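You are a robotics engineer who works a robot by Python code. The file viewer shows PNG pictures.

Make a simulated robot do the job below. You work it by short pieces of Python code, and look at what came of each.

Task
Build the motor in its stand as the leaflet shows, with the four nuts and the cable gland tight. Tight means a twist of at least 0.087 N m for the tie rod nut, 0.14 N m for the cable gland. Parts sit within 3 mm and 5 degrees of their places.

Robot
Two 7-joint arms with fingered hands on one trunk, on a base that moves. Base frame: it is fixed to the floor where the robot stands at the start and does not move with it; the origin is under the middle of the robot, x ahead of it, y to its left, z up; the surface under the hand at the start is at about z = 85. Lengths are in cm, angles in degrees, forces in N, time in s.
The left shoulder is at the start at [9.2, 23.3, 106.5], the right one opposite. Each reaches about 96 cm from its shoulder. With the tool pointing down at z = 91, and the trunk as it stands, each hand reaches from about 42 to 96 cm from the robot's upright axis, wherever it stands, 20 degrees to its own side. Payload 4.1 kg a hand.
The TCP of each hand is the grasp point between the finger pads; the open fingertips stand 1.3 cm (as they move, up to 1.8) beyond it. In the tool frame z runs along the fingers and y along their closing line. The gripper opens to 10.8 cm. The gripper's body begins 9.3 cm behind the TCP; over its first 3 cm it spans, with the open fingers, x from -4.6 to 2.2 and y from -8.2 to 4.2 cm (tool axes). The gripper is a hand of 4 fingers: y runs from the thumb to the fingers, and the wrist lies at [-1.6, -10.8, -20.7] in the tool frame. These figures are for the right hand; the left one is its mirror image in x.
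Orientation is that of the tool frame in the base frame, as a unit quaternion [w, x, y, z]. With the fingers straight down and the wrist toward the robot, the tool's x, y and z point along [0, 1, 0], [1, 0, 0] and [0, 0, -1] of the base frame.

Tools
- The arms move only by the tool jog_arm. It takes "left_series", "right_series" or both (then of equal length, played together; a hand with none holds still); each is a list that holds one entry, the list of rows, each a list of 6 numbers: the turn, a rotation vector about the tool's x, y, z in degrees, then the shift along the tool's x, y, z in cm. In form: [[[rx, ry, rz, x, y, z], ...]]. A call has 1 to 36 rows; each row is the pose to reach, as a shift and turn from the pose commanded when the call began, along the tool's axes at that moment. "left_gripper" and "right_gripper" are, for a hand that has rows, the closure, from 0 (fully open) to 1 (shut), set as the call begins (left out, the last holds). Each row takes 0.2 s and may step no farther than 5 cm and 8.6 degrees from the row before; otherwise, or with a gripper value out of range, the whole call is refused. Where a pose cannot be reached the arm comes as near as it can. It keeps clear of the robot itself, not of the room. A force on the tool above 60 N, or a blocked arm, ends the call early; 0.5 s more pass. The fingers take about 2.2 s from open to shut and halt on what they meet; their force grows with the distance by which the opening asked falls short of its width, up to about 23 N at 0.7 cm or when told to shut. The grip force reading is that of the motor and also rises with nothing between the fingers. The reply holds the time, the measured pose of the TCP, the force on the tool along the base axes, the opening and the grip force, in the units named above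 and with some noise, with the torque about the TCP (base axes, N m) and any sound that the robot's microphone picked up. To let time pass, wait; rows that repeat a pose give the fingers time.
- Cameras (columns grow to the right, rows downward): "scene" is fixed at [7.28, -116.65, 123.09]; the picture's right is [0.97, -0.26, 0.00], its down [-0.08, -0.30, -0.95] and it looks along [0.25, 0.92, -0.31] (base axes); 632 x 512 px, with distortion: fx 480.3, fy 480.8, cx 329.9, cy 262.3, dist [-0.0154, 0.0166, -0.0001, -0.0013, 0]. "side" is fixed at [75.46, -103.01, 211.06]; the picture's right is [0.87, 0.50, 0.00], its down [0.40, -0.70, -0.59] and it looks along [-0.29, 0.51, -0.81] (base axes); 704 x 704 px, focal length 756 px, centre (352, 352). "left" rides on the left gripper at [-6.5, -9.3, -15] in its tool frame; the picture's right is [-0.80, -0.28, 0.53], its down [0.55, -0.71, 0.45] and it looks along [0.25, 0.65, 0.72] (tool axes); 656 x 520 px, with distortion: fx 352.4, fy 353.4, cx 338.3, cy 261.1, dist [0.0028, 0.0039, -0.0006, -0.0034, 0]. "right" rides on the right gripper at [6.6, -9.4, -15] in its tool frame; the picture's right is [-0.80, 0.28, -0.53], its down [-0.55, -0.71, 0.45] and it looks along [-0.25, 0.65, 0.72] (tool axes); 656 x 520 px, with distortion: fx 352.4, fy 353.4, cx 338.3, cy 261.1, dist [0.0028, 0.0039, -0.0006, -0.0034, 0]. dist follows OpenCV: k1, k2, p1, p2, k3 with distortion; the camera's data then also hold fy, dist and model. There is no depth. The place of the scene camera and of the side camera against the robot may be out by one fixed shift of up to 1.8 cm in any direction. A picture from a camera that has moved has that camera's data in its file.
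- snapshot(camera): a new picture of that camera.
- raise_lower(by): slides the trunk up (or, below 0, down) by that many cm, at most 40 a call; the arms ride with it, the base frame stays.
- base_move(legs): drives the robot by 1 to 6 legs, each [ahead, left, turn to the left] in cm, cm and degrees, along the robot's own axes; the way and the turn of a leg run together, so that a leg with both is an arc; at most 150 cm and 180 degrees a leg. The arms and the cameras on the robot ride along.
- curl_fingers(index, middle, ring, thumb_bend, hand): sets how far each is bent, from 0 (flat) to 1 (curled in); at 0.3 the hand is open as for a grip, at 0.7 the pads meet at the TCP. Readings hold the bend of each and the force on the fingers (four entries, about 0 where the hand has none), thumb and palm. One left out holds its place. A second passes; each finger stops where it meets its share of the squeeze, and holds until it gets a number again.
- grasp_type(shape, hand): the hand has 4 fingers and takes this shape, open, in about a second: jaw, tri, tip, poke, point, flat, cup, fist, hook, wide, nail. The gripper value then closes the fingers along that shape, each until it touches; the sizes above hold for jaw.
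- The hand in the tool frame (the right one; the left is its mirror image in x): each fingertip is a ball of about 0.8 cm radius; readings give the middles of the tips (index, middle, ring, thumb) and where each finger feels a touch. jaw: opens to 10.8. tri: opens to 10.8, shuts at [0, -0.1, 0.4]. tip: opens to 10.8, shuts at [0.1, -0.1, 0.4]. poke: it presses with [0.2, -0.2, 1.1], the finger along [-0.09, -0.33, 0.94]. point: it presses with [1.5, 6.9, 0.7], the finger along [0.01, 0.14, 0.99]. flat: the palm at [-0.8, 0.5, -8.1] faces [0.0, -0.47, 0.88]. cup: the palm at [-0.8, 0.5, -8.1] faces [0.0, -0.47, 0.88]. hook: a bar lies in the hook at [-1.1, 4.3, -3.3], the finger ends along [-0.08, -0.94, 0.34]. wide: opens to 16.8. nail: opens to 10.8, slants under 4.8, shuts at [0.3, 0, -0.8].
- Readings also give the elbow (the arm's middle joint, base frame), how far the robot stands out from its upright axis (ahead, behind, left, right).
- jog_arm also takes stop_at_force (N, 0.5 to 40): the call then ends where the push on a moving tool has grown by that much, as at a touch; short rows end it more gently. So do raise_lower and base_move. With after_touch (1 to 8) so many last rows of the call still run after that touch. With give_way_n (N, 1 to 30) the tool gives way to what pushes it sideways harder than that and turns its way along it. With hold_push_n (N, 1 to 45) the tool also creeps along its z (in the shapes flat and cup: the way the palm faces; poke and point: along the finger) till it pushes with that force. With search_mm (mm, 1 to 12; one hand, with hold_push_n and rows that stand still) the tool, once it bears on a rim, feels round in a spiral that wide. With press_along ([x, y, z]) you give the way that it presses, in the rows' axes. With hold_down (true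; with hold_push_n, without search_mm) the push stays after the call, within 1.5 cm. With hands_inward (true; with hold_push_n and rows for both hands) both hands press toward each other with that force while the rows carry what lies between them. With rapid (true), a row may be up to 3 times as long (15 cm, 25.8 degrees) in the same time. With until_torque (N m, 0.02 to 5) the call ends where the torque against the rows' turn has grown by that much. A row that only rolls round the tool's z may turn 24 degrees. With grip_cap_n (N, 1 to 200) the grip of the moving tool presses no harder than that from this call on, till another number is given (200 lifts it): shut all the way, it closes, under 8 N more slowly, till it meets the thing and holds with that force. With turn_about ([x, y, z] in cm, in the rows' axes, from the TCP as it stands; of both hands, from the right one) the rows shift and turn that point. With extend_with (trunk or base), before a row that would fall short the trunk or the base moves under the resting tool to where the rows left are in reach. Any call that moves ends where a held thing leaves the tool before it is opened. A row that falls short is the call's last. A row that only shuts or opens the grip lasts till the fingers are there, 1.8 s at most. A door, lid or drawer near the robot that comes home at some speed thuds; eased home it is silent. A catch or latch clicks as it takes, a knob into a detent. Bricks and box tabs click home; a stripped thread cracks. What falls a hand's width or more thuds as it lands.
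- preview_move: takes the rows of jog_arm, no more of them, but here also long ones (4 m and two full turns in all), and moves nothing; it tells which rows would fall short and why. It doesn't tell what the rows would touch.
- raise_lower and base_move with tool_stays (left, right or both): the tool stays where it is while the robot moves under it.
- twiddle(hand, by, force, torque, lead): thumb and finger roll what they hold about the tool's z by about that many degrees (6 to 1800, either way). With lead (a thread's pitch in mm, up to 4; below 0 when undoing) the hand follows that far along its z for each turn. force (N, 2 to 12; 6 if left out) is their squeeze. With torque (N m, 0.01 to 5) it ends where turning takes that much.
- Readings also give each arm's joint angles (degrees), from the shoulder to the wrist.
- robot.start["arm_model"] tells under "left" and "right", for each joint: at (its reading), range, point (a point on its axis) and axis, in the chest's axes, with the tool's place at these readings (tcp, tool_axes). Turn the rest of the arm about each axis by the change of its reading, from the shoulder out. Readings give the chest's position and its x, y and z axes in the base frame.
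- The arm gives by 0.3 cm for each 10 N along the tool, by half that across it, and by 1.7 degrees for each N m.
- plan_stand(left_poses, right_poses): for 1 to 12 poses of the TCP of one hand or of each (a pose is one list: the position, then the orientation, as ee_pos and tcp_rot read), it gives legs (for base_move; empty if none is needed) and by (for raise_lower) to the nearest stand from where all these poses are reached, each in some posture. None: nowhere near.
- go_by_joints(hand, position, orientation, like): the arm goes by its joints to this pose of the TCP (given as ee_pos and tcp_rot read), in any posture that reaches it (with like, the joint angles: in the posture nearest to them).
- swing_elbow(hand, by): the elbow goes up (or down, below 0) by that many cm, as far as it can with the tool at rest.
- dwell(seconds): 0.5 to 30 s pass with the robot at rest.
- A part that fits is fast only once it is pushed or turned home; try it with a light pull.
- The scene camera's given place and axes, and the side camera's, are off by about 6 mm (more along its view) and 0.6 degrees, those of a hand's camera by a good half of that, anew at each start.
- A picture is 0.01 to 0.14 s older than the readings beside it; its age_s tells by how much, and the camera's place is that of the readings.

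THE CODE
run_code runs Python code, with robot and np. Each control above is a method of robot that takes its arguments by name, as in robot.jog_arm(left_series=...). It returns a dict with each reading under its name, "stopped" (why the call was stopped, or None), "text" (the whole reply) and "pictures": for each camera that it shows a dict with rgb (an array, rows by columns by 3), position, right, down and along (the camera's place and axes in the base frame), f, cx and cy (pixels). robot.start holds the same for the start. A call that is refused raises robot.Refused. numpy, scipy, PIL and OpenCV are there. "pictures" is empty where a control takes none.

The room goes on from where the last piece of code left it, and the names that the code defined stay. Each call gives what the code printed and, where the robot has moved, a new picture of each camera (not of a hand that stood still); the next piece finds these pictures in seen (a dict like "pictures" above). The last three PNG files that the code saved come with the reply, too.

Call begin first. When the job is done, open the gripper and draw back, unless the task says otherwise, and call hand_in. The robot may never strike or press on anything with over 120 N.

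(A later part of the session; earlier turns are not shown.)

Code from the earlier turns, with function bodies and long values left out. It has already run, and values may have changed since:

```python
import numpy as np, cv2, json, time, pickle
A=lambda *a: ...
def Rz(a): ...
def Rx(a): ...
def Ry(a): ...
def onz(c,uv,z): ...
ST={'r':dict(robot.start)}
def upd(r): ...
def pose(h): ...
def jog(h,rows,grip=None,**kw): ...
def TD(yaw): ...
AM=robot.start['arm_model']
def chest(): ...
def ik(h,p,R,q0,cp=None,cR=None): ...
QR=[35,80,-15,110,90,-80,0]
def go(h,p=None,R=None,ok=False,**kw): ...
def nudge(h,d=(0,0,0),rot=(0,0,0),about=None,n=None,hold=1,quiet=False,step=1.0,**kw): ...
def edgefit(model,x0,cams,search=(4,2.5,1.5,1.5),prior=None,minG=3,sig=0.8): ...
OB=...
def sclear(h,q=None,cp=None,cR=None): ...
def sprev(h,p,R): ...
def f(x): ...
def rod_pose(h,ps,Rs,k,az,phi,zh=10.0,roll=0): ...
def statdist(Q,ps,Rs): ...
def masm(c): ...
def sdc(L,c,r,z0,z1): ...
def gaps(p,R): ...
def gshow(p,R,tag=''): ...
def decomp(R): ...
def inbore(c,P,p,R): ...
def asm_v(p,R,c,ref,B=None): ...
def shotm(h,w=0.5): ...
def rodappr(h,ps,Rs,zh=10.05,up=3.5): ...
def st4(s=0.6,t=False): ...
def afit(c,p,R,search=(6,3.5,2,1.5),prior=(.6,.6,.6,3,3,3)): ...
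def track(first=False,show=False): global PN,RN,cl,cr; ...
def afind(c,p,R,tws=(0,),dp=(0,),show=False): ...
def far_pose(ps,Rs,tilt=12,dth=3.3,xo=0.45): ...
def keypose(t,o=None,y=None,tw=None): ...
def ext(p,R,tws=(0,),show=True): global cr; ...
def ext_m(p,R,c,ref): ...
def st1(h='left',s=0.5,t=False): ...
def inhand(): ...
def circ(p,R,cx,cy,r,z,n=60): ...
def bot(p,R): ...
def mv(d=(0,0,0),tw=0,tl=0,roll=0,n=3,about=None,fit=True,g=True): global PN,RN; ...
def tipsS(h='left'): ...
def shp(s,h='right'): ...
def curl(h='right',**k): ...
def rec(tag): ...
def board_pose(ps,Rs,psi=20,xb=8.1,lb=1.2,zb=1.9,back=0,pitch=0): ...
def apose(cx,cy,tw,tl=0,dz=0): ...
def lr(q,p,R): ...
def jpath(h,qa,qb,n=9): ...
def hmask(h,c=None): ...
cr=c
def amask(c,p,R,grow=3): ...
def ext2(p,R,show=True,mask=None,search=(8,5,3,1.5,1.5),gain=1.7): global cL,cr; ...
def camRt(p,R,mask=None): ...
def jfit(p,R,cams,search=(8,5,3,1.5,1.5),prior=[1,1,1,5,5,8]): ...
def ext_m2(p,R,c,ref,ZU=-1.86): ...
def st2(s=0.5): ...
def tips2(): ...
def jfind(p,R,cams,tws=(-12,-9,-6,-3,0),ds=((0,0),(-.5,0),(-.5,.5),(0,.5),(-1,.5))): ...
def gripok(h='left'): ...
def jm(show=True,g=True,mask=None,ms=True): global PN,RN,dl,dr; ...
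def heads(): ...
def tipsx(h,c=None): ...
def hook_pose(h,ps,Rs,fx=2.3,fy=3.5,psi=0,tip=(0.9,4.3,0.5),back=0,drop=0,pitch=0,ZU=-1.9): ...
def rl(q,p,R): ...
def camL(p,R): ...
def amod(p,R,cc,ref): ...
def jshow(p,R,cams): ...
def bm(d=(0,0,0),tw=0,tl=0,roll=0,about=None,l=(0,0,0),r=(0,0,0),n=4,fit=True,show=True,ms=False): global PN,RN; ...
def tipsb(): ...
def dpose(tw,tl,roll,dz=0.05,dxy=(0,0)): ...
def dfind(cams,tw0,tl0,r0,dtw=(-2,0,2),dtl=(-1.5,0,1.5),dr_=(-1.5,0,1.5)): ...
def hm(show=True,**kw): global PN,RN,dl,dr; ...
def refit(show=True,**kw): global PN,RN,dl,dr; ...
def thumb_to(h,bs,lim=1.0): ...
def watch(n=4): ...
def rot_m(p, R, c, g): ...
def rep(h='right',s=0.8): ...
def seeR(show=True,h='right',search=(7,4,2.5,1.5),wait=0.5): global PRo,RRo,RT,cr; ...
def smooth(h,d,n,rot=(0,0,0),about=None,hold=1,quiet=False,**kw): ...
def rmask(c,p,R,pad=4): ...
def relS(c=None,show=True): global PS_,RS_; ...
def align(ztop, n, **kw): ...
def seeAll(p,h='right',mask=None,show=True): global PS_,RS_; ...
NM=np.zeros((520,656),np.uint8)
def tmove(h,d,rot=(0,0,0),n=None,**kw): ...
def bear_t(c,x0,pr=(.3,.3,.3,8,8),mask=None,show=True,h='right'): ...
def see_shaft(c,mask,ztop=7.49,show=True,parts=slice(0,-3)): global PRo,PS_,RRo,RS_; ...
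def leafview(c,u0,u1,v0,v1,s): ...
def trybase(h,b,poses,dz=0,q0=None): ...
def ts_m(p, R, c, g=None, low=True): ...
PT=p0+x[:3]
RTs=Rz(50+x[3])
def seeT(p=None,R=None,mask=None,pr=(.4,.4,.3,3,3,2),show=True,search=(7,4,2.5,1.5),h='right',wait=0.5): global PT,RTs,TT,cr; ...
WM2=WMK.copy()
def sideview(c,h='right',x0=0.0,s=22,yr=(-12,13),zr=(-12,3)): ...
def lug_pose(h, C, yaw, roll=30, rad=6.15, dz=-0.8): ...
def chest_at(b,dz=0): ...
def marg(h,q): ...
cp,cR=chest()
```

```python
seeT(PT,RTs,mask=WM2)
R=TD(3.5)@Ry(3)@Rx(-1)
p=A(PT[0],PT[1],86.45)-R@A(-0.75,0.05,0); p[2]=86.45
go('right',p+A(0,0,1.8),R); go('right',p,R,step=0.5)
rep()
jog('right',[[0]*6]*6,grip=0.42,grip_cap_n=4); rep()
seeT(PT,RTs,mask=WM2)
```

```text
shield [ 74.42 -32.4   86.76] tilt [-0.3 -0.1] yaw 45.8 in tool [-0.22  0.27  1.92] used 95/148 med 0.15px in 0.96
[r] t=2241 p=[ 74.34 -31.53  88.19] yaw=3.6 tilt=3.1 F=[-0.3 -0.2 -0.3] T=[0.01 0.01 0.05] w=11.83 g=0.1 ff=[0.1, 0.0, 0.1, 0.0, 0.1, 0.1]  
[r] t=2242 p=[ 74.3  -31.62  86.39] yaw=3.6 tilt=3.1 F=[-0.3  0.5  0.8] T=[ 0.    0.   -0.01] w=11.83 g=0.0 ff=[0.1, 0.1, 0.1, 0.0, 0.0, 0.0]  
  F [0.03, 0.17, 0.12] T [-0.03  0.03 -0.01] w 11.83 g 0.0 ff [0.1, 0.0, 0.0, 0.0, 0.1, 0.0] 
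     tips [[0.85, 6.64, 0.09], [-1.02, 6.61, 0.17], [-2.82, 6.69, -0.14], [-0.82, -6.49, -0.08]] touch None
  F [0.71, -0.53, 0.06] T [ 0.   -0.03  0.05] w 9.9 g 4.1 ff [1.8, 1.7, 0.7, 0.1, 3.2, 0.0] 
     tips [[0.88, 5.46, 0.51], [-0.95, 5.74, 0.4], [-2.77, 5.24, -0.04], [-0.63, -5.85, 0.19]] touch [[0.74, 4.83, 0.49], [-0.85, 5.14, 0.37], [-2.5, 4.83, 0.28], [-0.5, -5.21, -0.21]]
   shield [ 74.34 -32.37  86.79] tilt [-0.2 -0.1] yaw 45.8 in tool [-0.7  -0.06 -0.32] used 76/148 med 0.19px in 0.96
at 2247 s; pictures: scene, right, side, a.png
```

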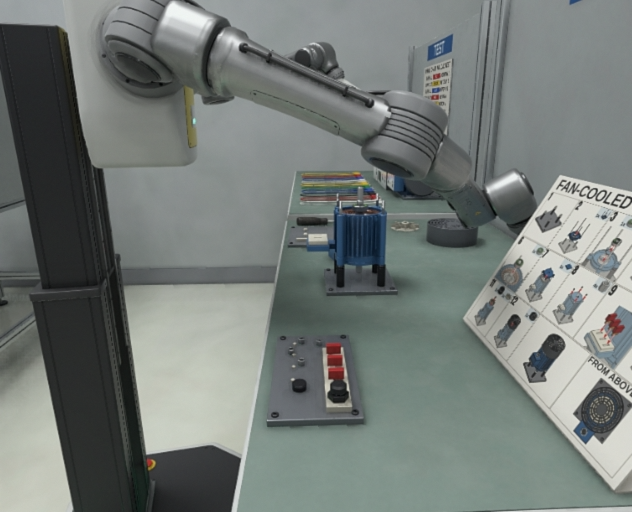

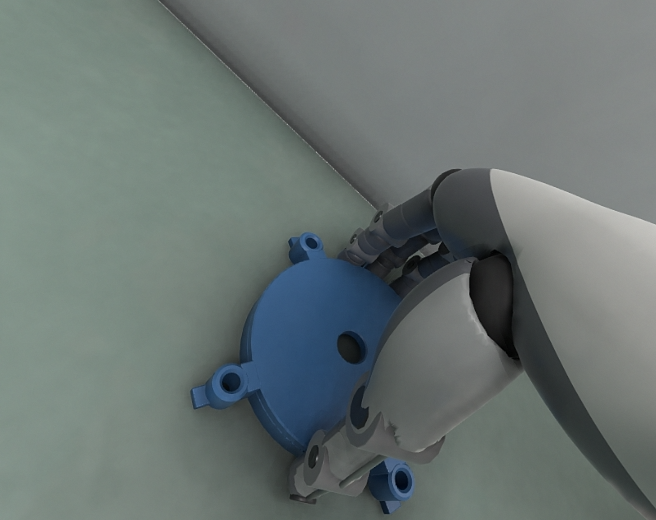

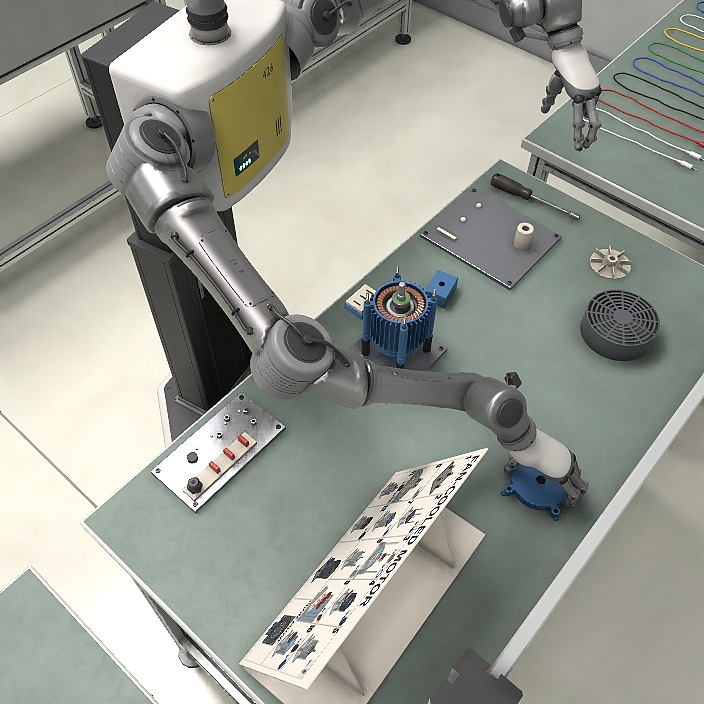

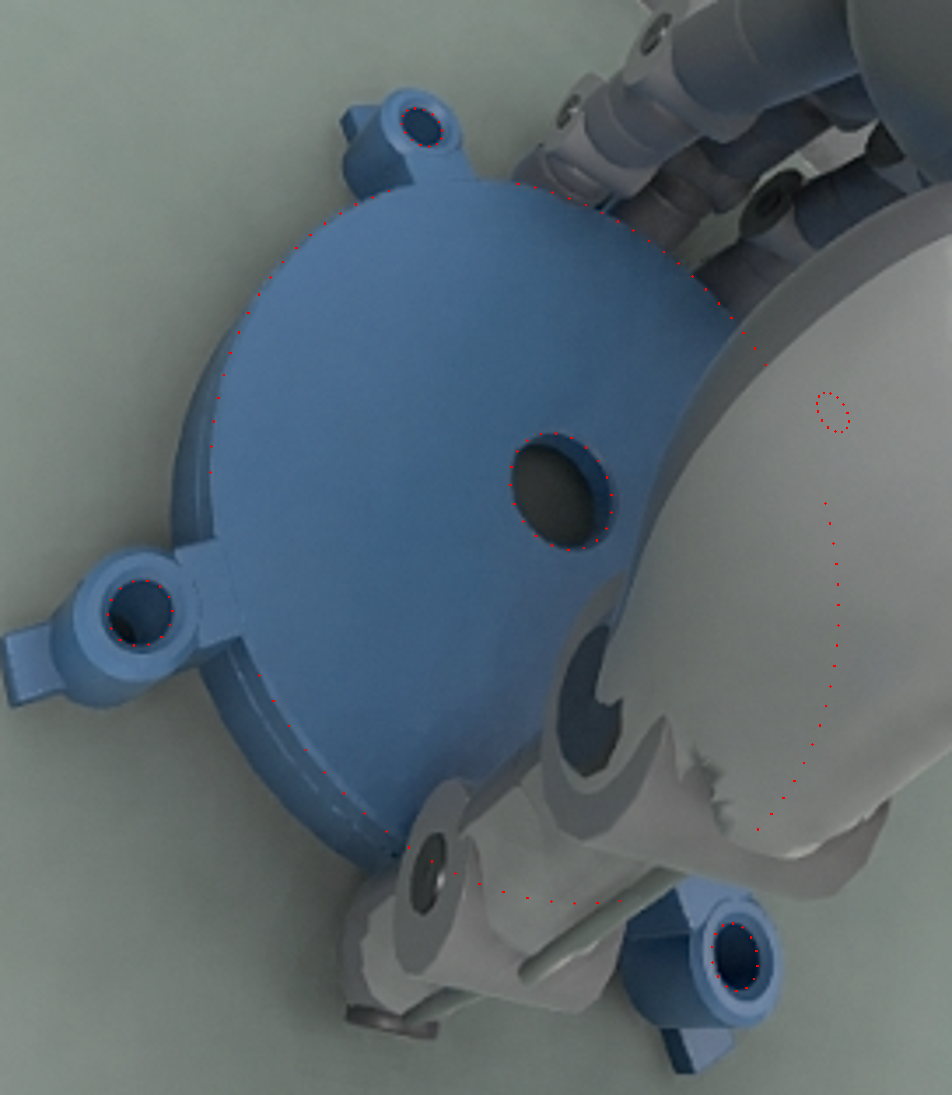

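```python
smooth('right',(-0.8,6,0),14,rot=(0,0,-20),about=PT); rep(); seeT(mask=WM2); print(sclear('right'),ST['r']['right_joint angles'])
```

```text
[r] t=2250 p=[ 73.78 -25.71  86.52] yaw=-16.4 tilt=2.8 F=[ 0.2 -2.1  0.4] T=[0.03 0.04 0.04] w=9.36 g=0.3 ff=[0.0, 0.2, 0.9, 0.0, 1.2, 0.0]  
  F [0.4, -0.89, -0.04] T [0.   0.   0.06] w 9.36 g 0.5 ff [0.1, 0.3, 0.4, 0.0, 1.2, 0.0] 
     tips [[0.82, 5.04, 0.54], [-1.06, 5.31, 0.39], [-2.73, 5.67, 0.01], [-0.7, -5.55, 0.37]] touch [None, None, [-2.65, 5.09, 0.01], [-0.21, -5.21, 0.02]]
   shield [ 73.58 -26.59  86.81] tilt [-0.1  1. ] yaw 25.7 in tool [-0.85 -0.04 -0.35] used 7/148 med 0.09px in 0.71
{'rotor': 42.2, 'rods': 6.4, 'leaf': 13.6, 'lid': 23.5, 'bench': 13.4} [63.1, 24.5, -81.8, 59.8, 34.2, -54.9, 87.6]
at 2251 s; pictures: scene, right, side, a.png
```

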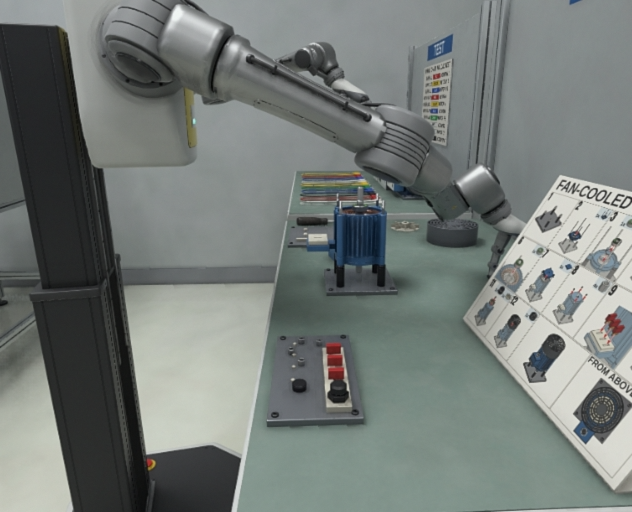

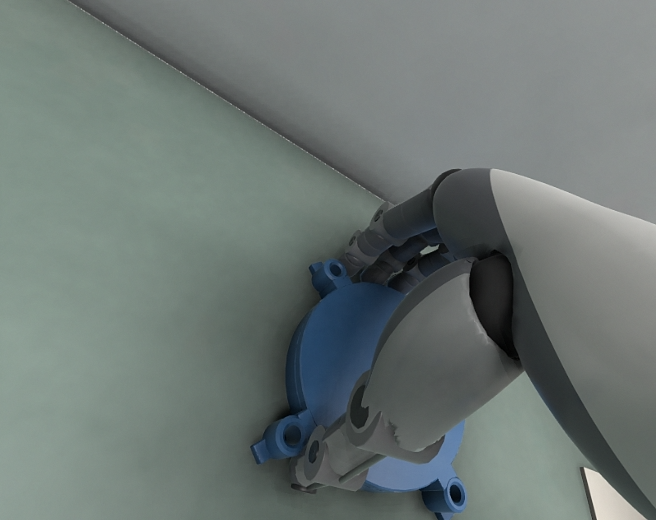

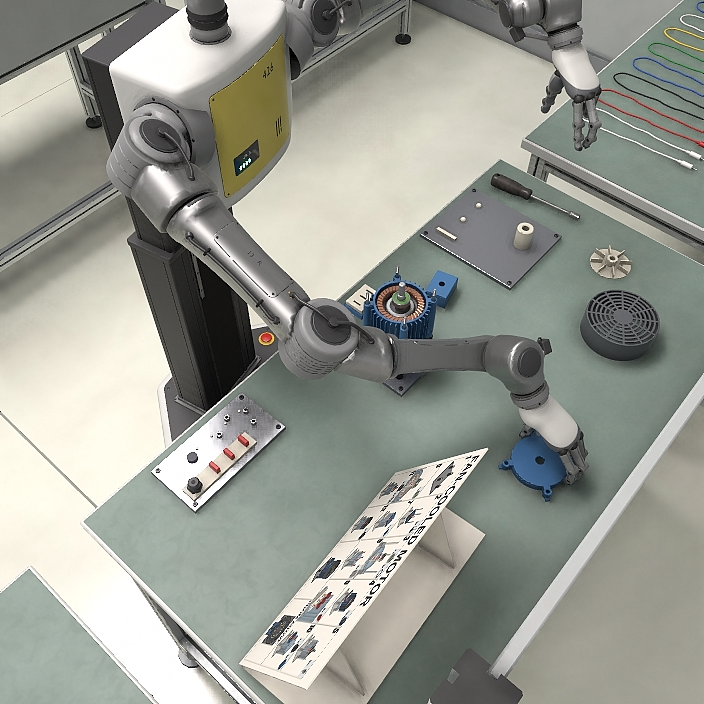

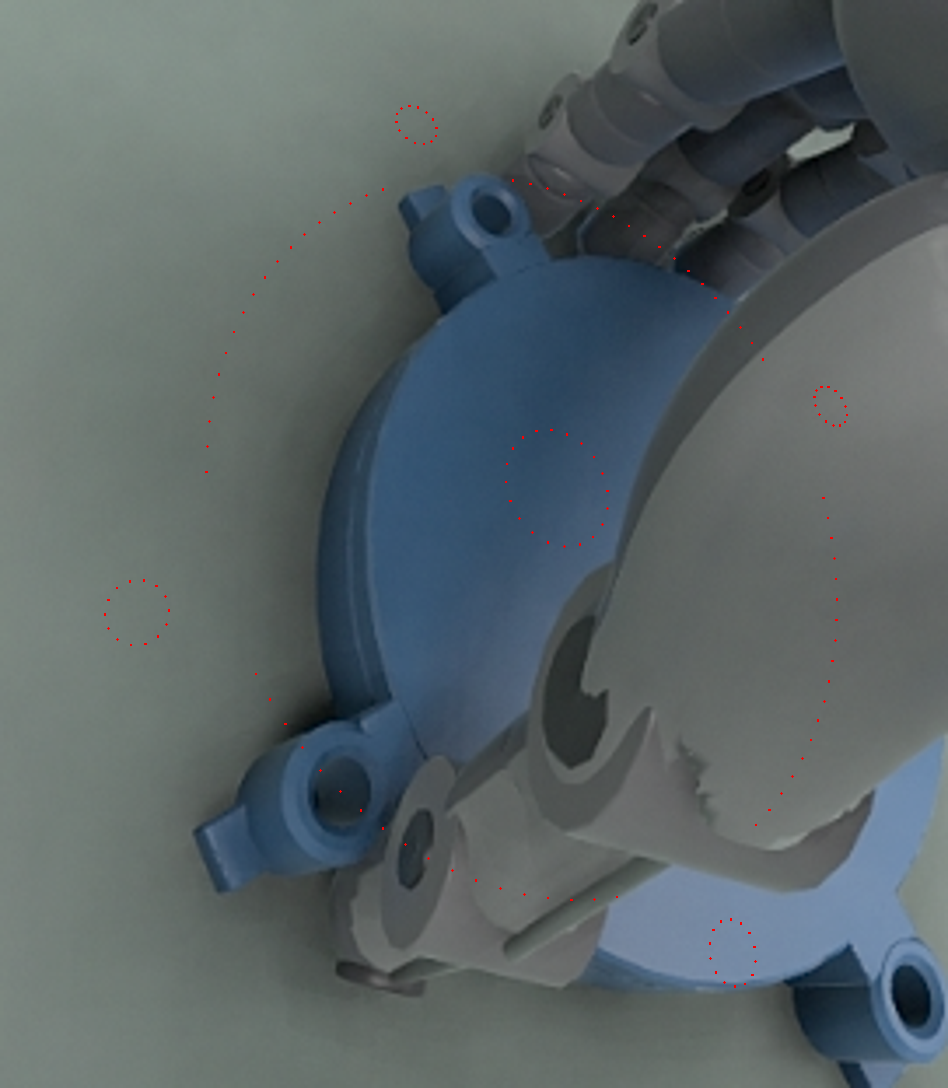

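```python
p,R=pose('right')
def findT(c,p0,yaw0,rng=1.0,mask=None):
    best=None
    for dx in np.arange(-rng,rng+.01,0.5):
        for dy in np.arange(-rng,rng+.01,0.5):
            for dyaw in (-5,0,5):
                pp=A(p0)+A(dx,dy,0); RR=Rz(yaw0+dyaw)
                m=lambda x,cc:ts_m(pp+A(x[0],x[1],0),Rz(x[2])@RR,cc)
                try: x,inf=edgefit(m,np.zeros(3),[c],search=(7,4,2.5,1.5),prior=[.5,.5,4])
                except Exception as e: continue
                n=int(inf.split()[1].split('/')[0])
                if best is None or n>best[0]: best=(n,pp+A(x[0],x[1],0),yaw0+dyaw+x[2],inf)
    return best
L1=onz(cr,(0,0),86.8) if False else None
a=onz(cr,(335,270),86.74); b=onz(cr,(292,435),86.74); d=onz(cr,(457,493),86.74); print(a,b,d,(a+d)/2,np.degrees(np.arctan2(*(a-d)[[1,0]])))
seeT((a+d)/2,Rz(np.degrees(np.arctan2(*(a-d)[[1,0]]))),mask=WM2)
```

```text
[ 77.89 -25.35  86.74] [ 69.28 -23.72  86.74] [ 67.69 -32.49  86.74] [ 72.79 -28.92  86.74] 34.99876287555837
   shield [ 72.79 -28.83  86.83] tilt [-0.   0.1] yaw 34.4 in tool [-3.22 -0.17 -0.48] used 48/148 med 0.18px in 0.88
at 2252 s; pictures: scene, side, a.png
```

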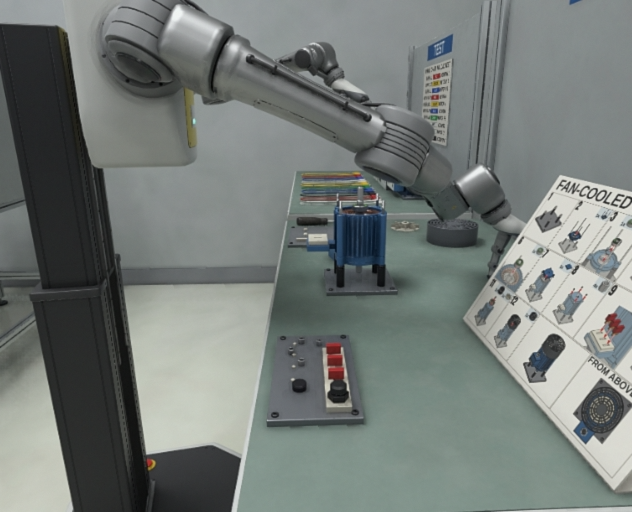

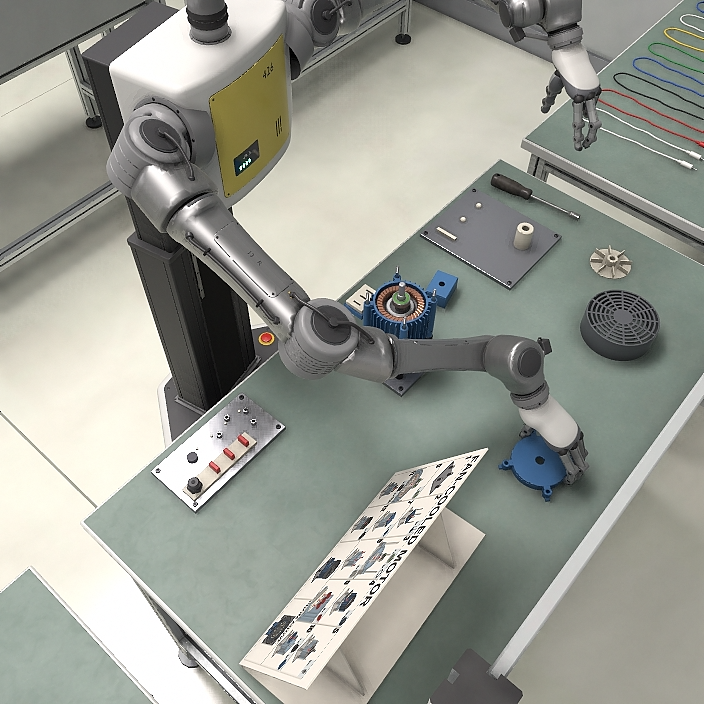

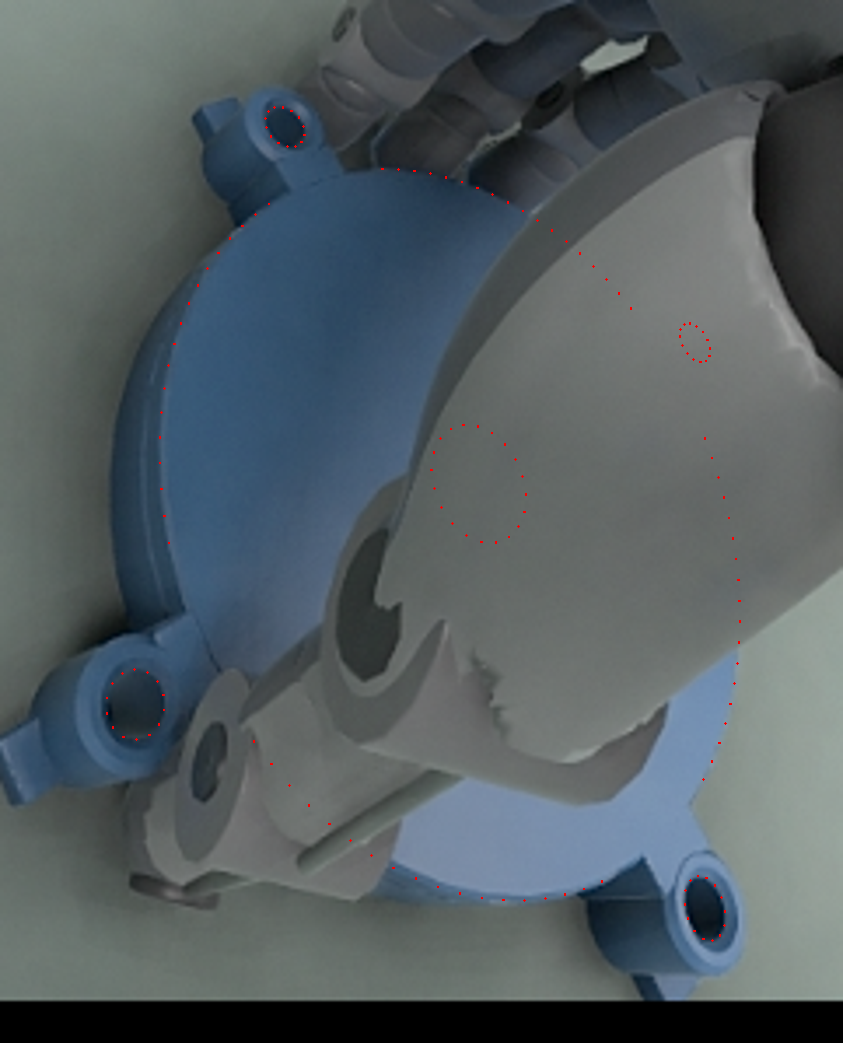

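```python
p,R=pose('right'); Q=Rz(-18); sprev('right',Q@(p-PT)+PT+A(0,0.5,0),Q@R)
q,e=ik('right',Q@(p-PT)+PT+A(0,0.5,0),Q@R,A(ST['r']['right_joint angles']))
if sclear('right',q)['rods']>4:
    smooth('right',(0,0.5,0),10,rot=(0,0,-18),about=PT); rep(); seeT(mask=WM2); print(sclear('right'),ST['r']['right_joint angles'])
```

```text
right q [ 65.  16. -80.  47.  35. -64.  98.] e0.00 {'rotor': 38.9, 'rods': 4.5, 'leaf': 15.5, 'lid': 22.2, 'bench': 13.2}
[r] t=2254 p=[ 74.71 -25.7   86.6 ] yaw=-34.6 tilt=3.0 F=[ 0.8  0.7 -0.4] T=[0.01 0.01 0.11] w=9.32 g=0.9 ff=[0.0, 0.9, 0.0, 0.0, 1.6, 0.0]  
  F [-0.59, -0.99, 0.06] T [-0.01 -0.02  0.05] w 9.32 g 0.8 ff [0.0, 0.8, 0.2, 0.0, 1.6, 0.0] 
     tips [[0.82, 5.04, 0.54], [-0.96, 5.46, 0.38], [-2.75, 5.7, 0.03], [-0.67, -5.67, 0.23]] touch [None, [-1.2, 4.7, 0.33], None, [-0.17, -5.33, -0.12]]
   shield [ 73.   -28.12  86.83] tilt [0.9 0.5] yaw 18.4 in tool [-2.97 -0.11 -0.48] used 52/148 med 0.21px in 0.83
{'rotor': 38.7, 'rods': 4.3, 'leaf': 15.6, 'lid': 21.9, 'bench': 13.4} [64.3, 16.7, -79.3, 48.9, 34.0, -64.5, 98.4]
at 2256 s; pictures: scene, right, side, a.png
```

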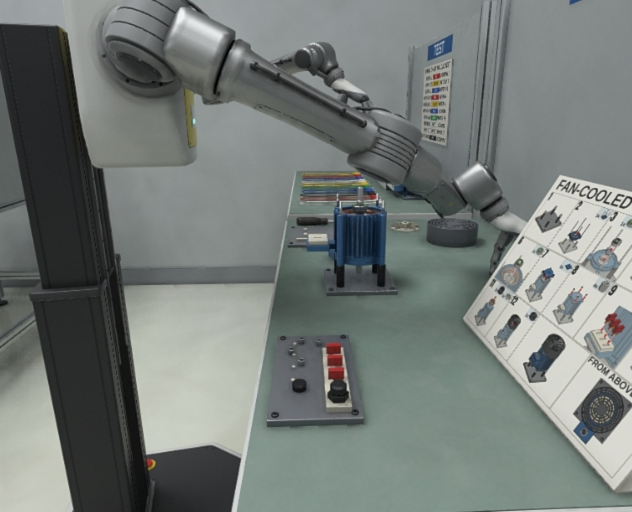

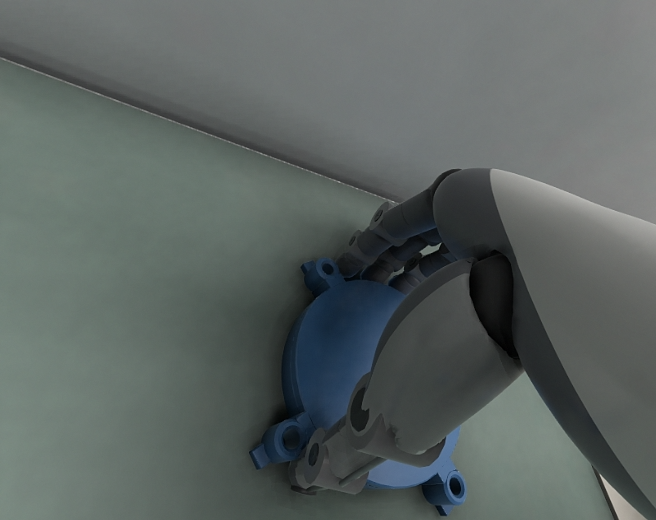

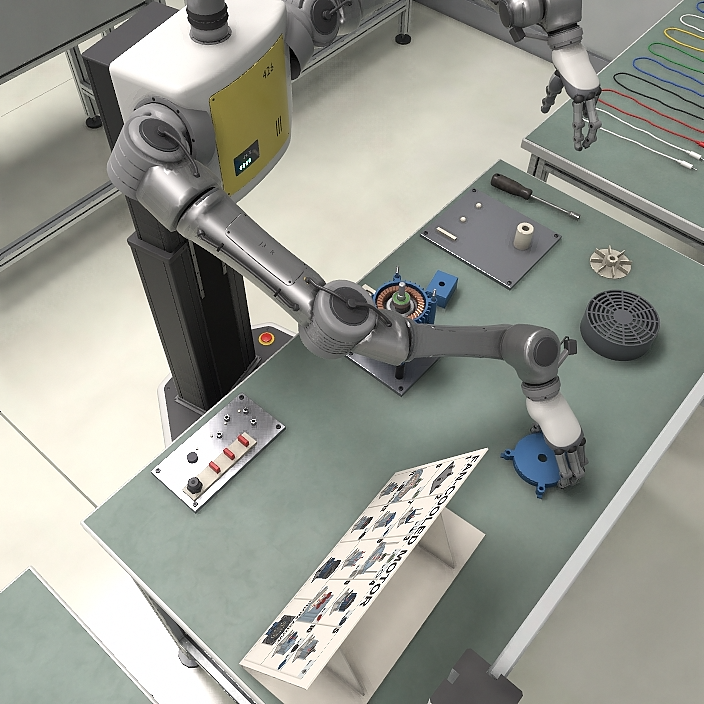

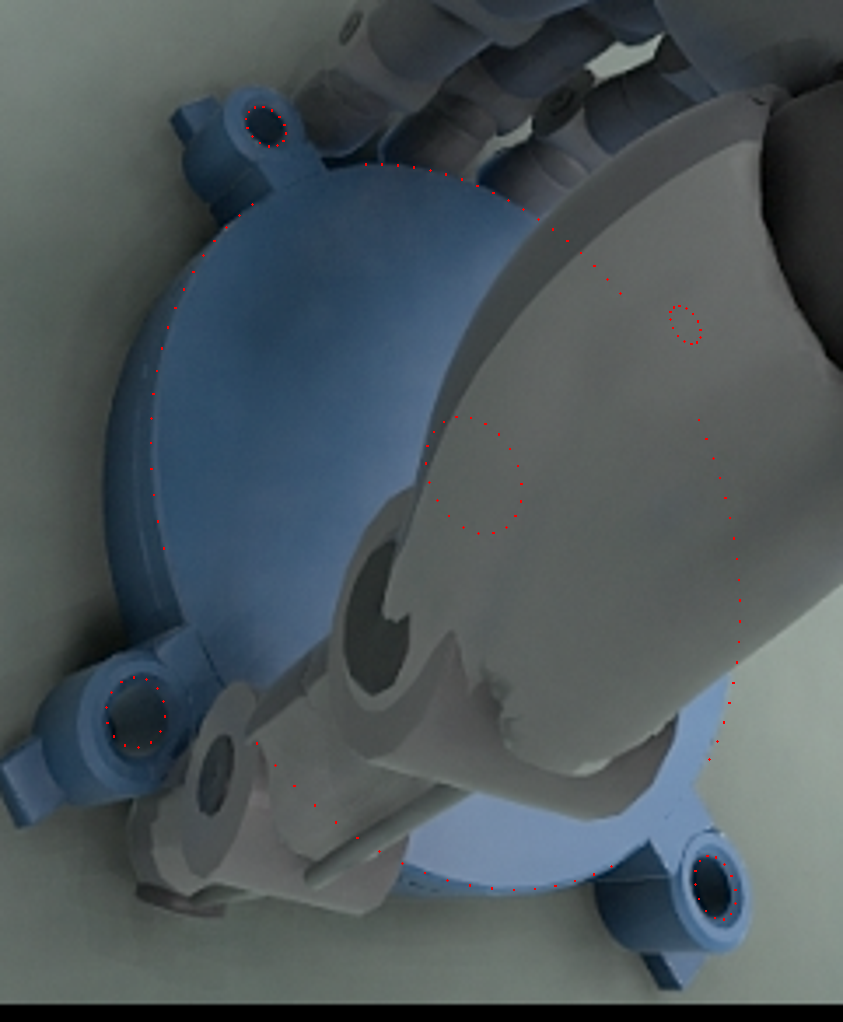

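```python
jog('right',[[0]*6]*4,grip=0.28); nudge('right',(0,0,4))
Rk=TD(12)@Ry(5)@Rx(-8)
print('finger dir',Rk@A(-0.09,-0.33,0.94))
for Rk_ in [TD(12)@Ry(5)@Rx(-8),TD(25)@Ry(5)@Rx(-8),TD(25)@Ry(5)@Rx(0)]:
  for P in [(73,-28.1,86.9),(72,-16,86.9)]:
    sprev('right',A(P)-Rk_@A(0.27,0.06,0.35),Rk_)
shp('poke','right'); rep()
```

```text
[r] t=2259 p=[ 74.73 -25.59  90.61] yaw=-34.6 tilt=3.1 F=[-0.9 -0.5 -0.1] T=[-0.02 -0.01  0.02] w=12.01 g=0.1 ff=[0.0, 0.1, 0.0, 0.0, 0.0, 0.0]  
finger dir [-0.19 -0.05 -0.98]
   right q [ 61.  36. -86.  68.  31. -28.  72.] e0.00 {'rotor': 51.3, 'rods': 11.6, 'leaf': 7.3, 'lid': 29.7, 'bench': 12.1}
   right q [ 63.  25. -87.  65.  27. -36.  78.] e0.00 {'rotor': 40.1, 'rods': 4.4, 'leaf': 14.5, 'lid': 20.2, 'bench': 11.9}
   right q [ 67.  37. -96.  66.  49. -15.  55.] e0.00 {'rotor': 53.5, 'rods': 13.7, 'leaf': 4.4, 'lid': 32.2, 'bench': 12.7}
   right q [ 66.  26. -91.  63.  39. -24.  63.] e0.00 {'rotor': 42.4, 'rods': 6.4, 'leaf': 13.8, 'lid': 22.7, 'bench': 12.5}
   right q [ 69.  34. -93.  61.  76. -25.  29.] e0.00 {'rotor': 51.7, 'rods': 13.7, 'leaf': 5.2, 'lid': 32.5, 'bench': 13.9}
   right q [ 70.  23. -90.  58.  62. -30.  43.] e0.00 {'rotor': 41.0, 'rods': 7.3, 'leaf': 14.8, 'lid': 23.9, 'bench': 13.9}
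  F [0.09, 0.03, -0.14] T [ 0.    0.01 -0.01] w 0.0 g 0.0 ff [0.1, 0.1, 0.0, 0.1, 0.0, 0.1] 
     tips [[0.18, 0.15, 0.42], [-1.0, -0.4, -5.14], [-2.65, -0.81, -6.01], [0.59, -0.39, -4.39]] touch None
at 2261 s; pictures: scene, right, side
```

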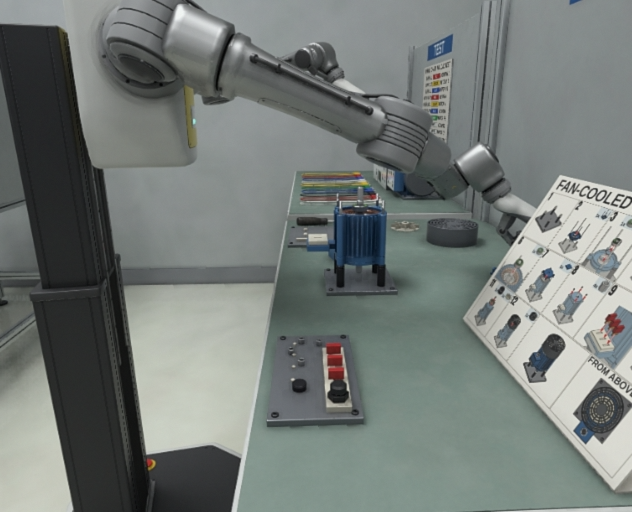

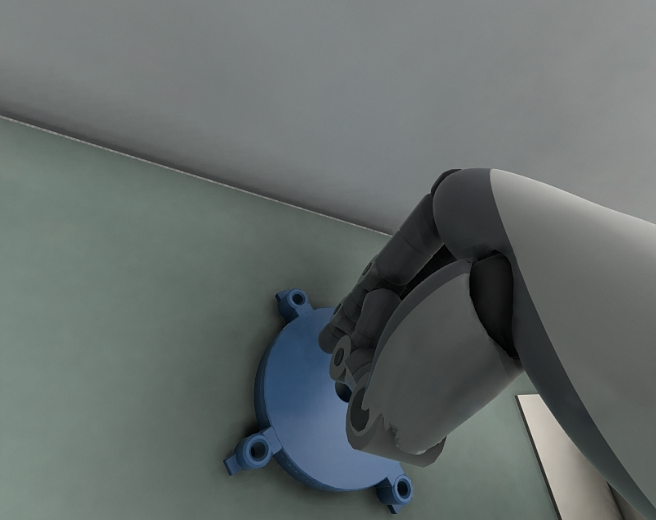

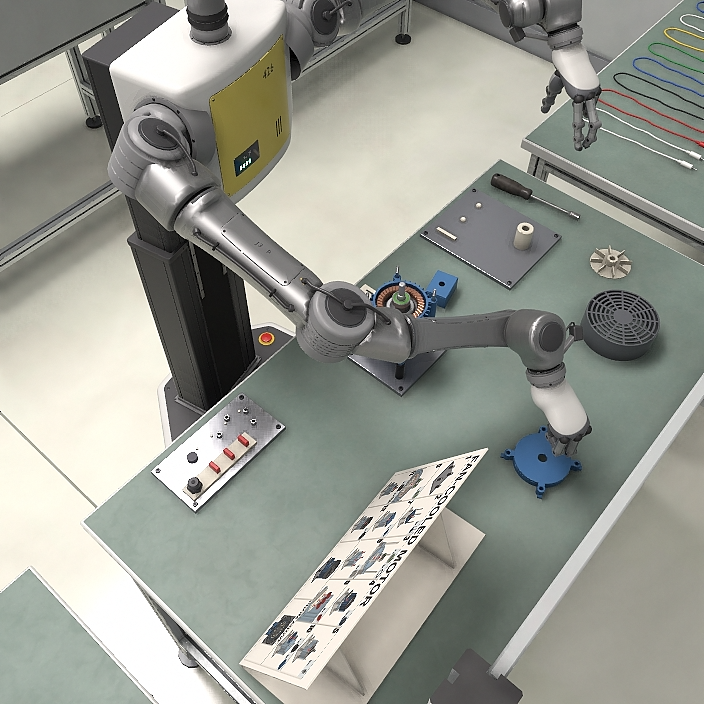

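```python
seeT(PT,Rz(18.4),mask=NM,show=False)
Rk=TD(18)@Ry(3)@Rx(2); BALL=A(0.18,0.15,0.42)
pk=A(PT[0],PT[1],86.8)-Rk@BALL
go('right',pk+A(0,0,3),Rk,step=1.0); print(sclear('right'))
seeT(PT,RTs,mask=NM)
pk=A(PT[0],PT[1],86.8)-Rk@BALL
go('right',pk+A(0,0,1.2),Rk)
nudge('right',(0,0,-1.25),n=10,stop_at_force=2.5); rep()
```

```text
shield [ 73.02 -28.1   86.88] tilt [0.5 0. ] yaw 19.0 in tool [-3.16 -0.21  3.52] used 56/148 med 0.22px in 0.86
[r] t=2264 p=[ 73.12 -28.33  90.26] yaw=18.2 tilt=3.7 F=[ 0.4 -0.5 -0.2] T=[ 0.02 -0.07 -0.02] w=0.0 g=0.0 ff=[0.0, 0.0, 0.1, 0.0, 0.0, 0.0]  
{'rotor': 51.1, 'rods': 13.3, 'leaf': 7.5, 'lid': 32.5, 'bench': 17.6}
   shield [ 72.96 -28.09  86.8 ] tilt [-0.2 -0.4] yaw 19.3 in tool [0.12 0.17 3.43] used 102/148 med 0.18px in 0.96
[r] t=2265 p=[ 72.85 -28.46  88.45] yaw=18.1 tilt=3.6 F=[-0.6 -0.5 -0.6] T=[-0.03 -0.01  0.  ] w=0.0 g=0.1 ff=[0.0, 0.1, 0.0, 0.1, 0.0, 0.0]  
[r] t=2267 p=[ 72.78 -28.24  87.07] yaw=18.1 tilt=3.6 F=[0.1 0.7 0. ] T=[0.   0.03 0.  ] w=0.0 g=0.0 ff=[1.0, 0.1, 0.0, 0.1, 0.1, 0.0]  
  F [0.7, 0.19, 0.08] T [-0.02 -0.01 -0.01] w 0.0 g 0.0 ff [0.2, 0.0, 0.1, 0.0, 0.1, 0.1] 
     tips [[0.23, 0.41, 0.37], [-1.0, -0.4, -5.14], [-2.65, -0.81, -6.01], [0.59, -0.39, -4.39]] touch None
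at 2268 s; pictures: scene, right, side, a.png
```

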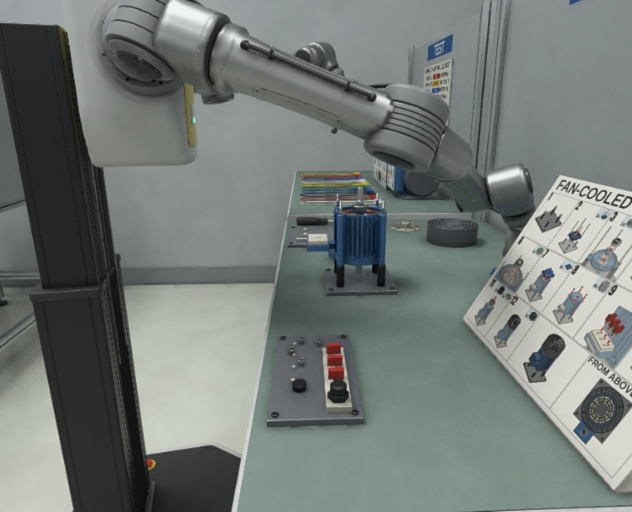

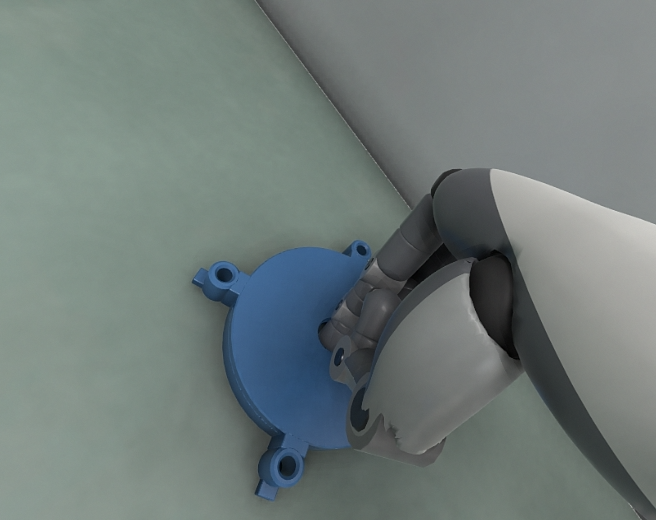

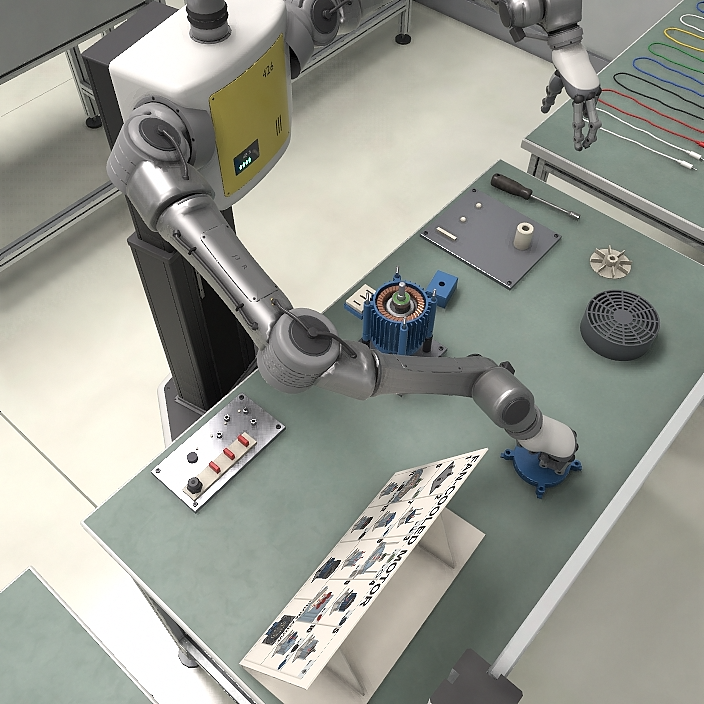

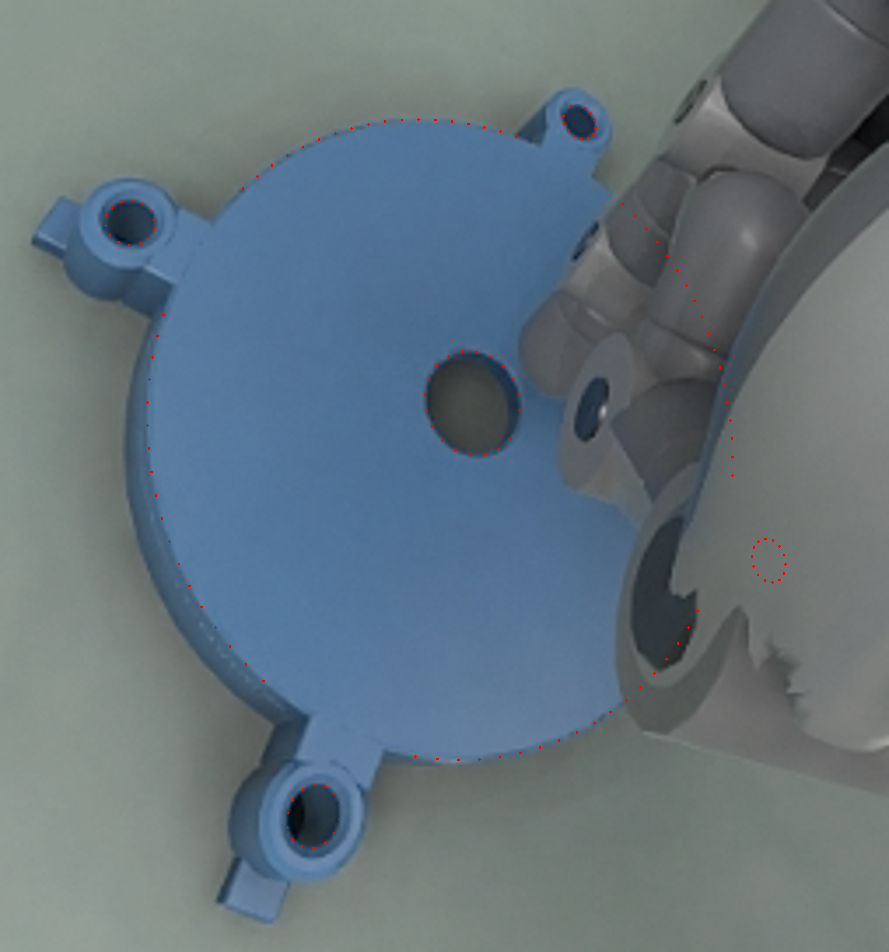

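```python
smooth('right',(-0.6,6,0),12); rep()
print(sclear('right'))
smooth('right',(-0.9,6.7,0),12); rep(); print(sclear('right'))
nudge('right',(0,-0.1,0)); nudge('right',(0,0,3.2))
p,R=pose('right'); seeT(A(p[0]+0.15,p[1]+0.2,86.8),Rz(19),mask=NM)
```

```text
[r] t=2271 p=[ 72.16 -22.33  87.12] yaw=18.1 tilt=3.6 F=[ 2.2 -0.7  0.1] T=[ 0.03  0.01 -0.01] w=0.0 g=0.0 ff=[1.5, 0.0, 0.1, 0.0, 0.0, 0.1]  
  F [0.75, -0.15, 0.27] T [0.02 0.   0.  ] w 0.0 g 0.1 ff [0.9, 0.0, 0.0, 0.0, 0.1, 0.0] 
     tips [[0.23, -0.01, 0.34], [-1.0, -0.4, -5.14], [-2.65, -0.81, -6.01], [0.71, -0.33, -4.44]] touch [[0.53, 0.78, 0.44], None, None, None]
{'rotor': 44.5, 'rods': 8.5, 'leaf': 13.4, 'lid': 26.2, 'bench': 14.4}
[r] t=2275 p=[ 71.26 -15.77  86.96] yaw=18.1 tilt=3.6 F=[ 1.8 -1.1  0. ] T=[-0.02 -0.03 -0.03] w=0.0 g=0.0 ff=[1.7, 0.1, 0.0, 0.1, 0.0, 0.0]  
  F [0.82, -0.54, -0.06] T [ 0.01  0.   -0.03] w 0.0 g 0.3 ff [0.7, 0.0, 0.0, 0.0, 0.0, 0.0] 
     tips [[0.31, -0.07, 0.31], [-1.0, -0.4, -5.14], [-2.65, -0.81, -6.01], [0.71, -0.33, -4.44]] touch [[0.7, 0.38, 0.42], None, None, None]
{'rotor': 38.6, 'rods': 5.4, 'leaf': 15.8, 'lid': 21.7, 'bench': 14.4}
[r] t=2277 p=[ 71.33 -15.75  87.02] yaw=18.1 tilt=3.6 F=[-0.5  1.1  0.1] T=[-0.01 -0.01 -0.04] w=0.0 g=0.0 ff=[0.5, 0.1, 0.0, 0.1, 0.0, 0.0]  
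[r] t=2278 p=[ 71.28 -15.67  90.25] yaw=18.1 tilt=3.6 F=[0.3 0.6 0.5] T=[ 0.   -0.03  0.  ] w=0.0 g=0.0 ff=[0.0, 0.0, 0.0, 0.0, 0.0, 0.1]  
   shield [ 71.28 -15.64  86.82] tilt [-0.4 -0.6] yaw 14.7 in tool [-0.03  0.22  3.48] used 98/148 med 0.20px in 0.90
at 2278 s; pictures: scene, right, side, a.png
```

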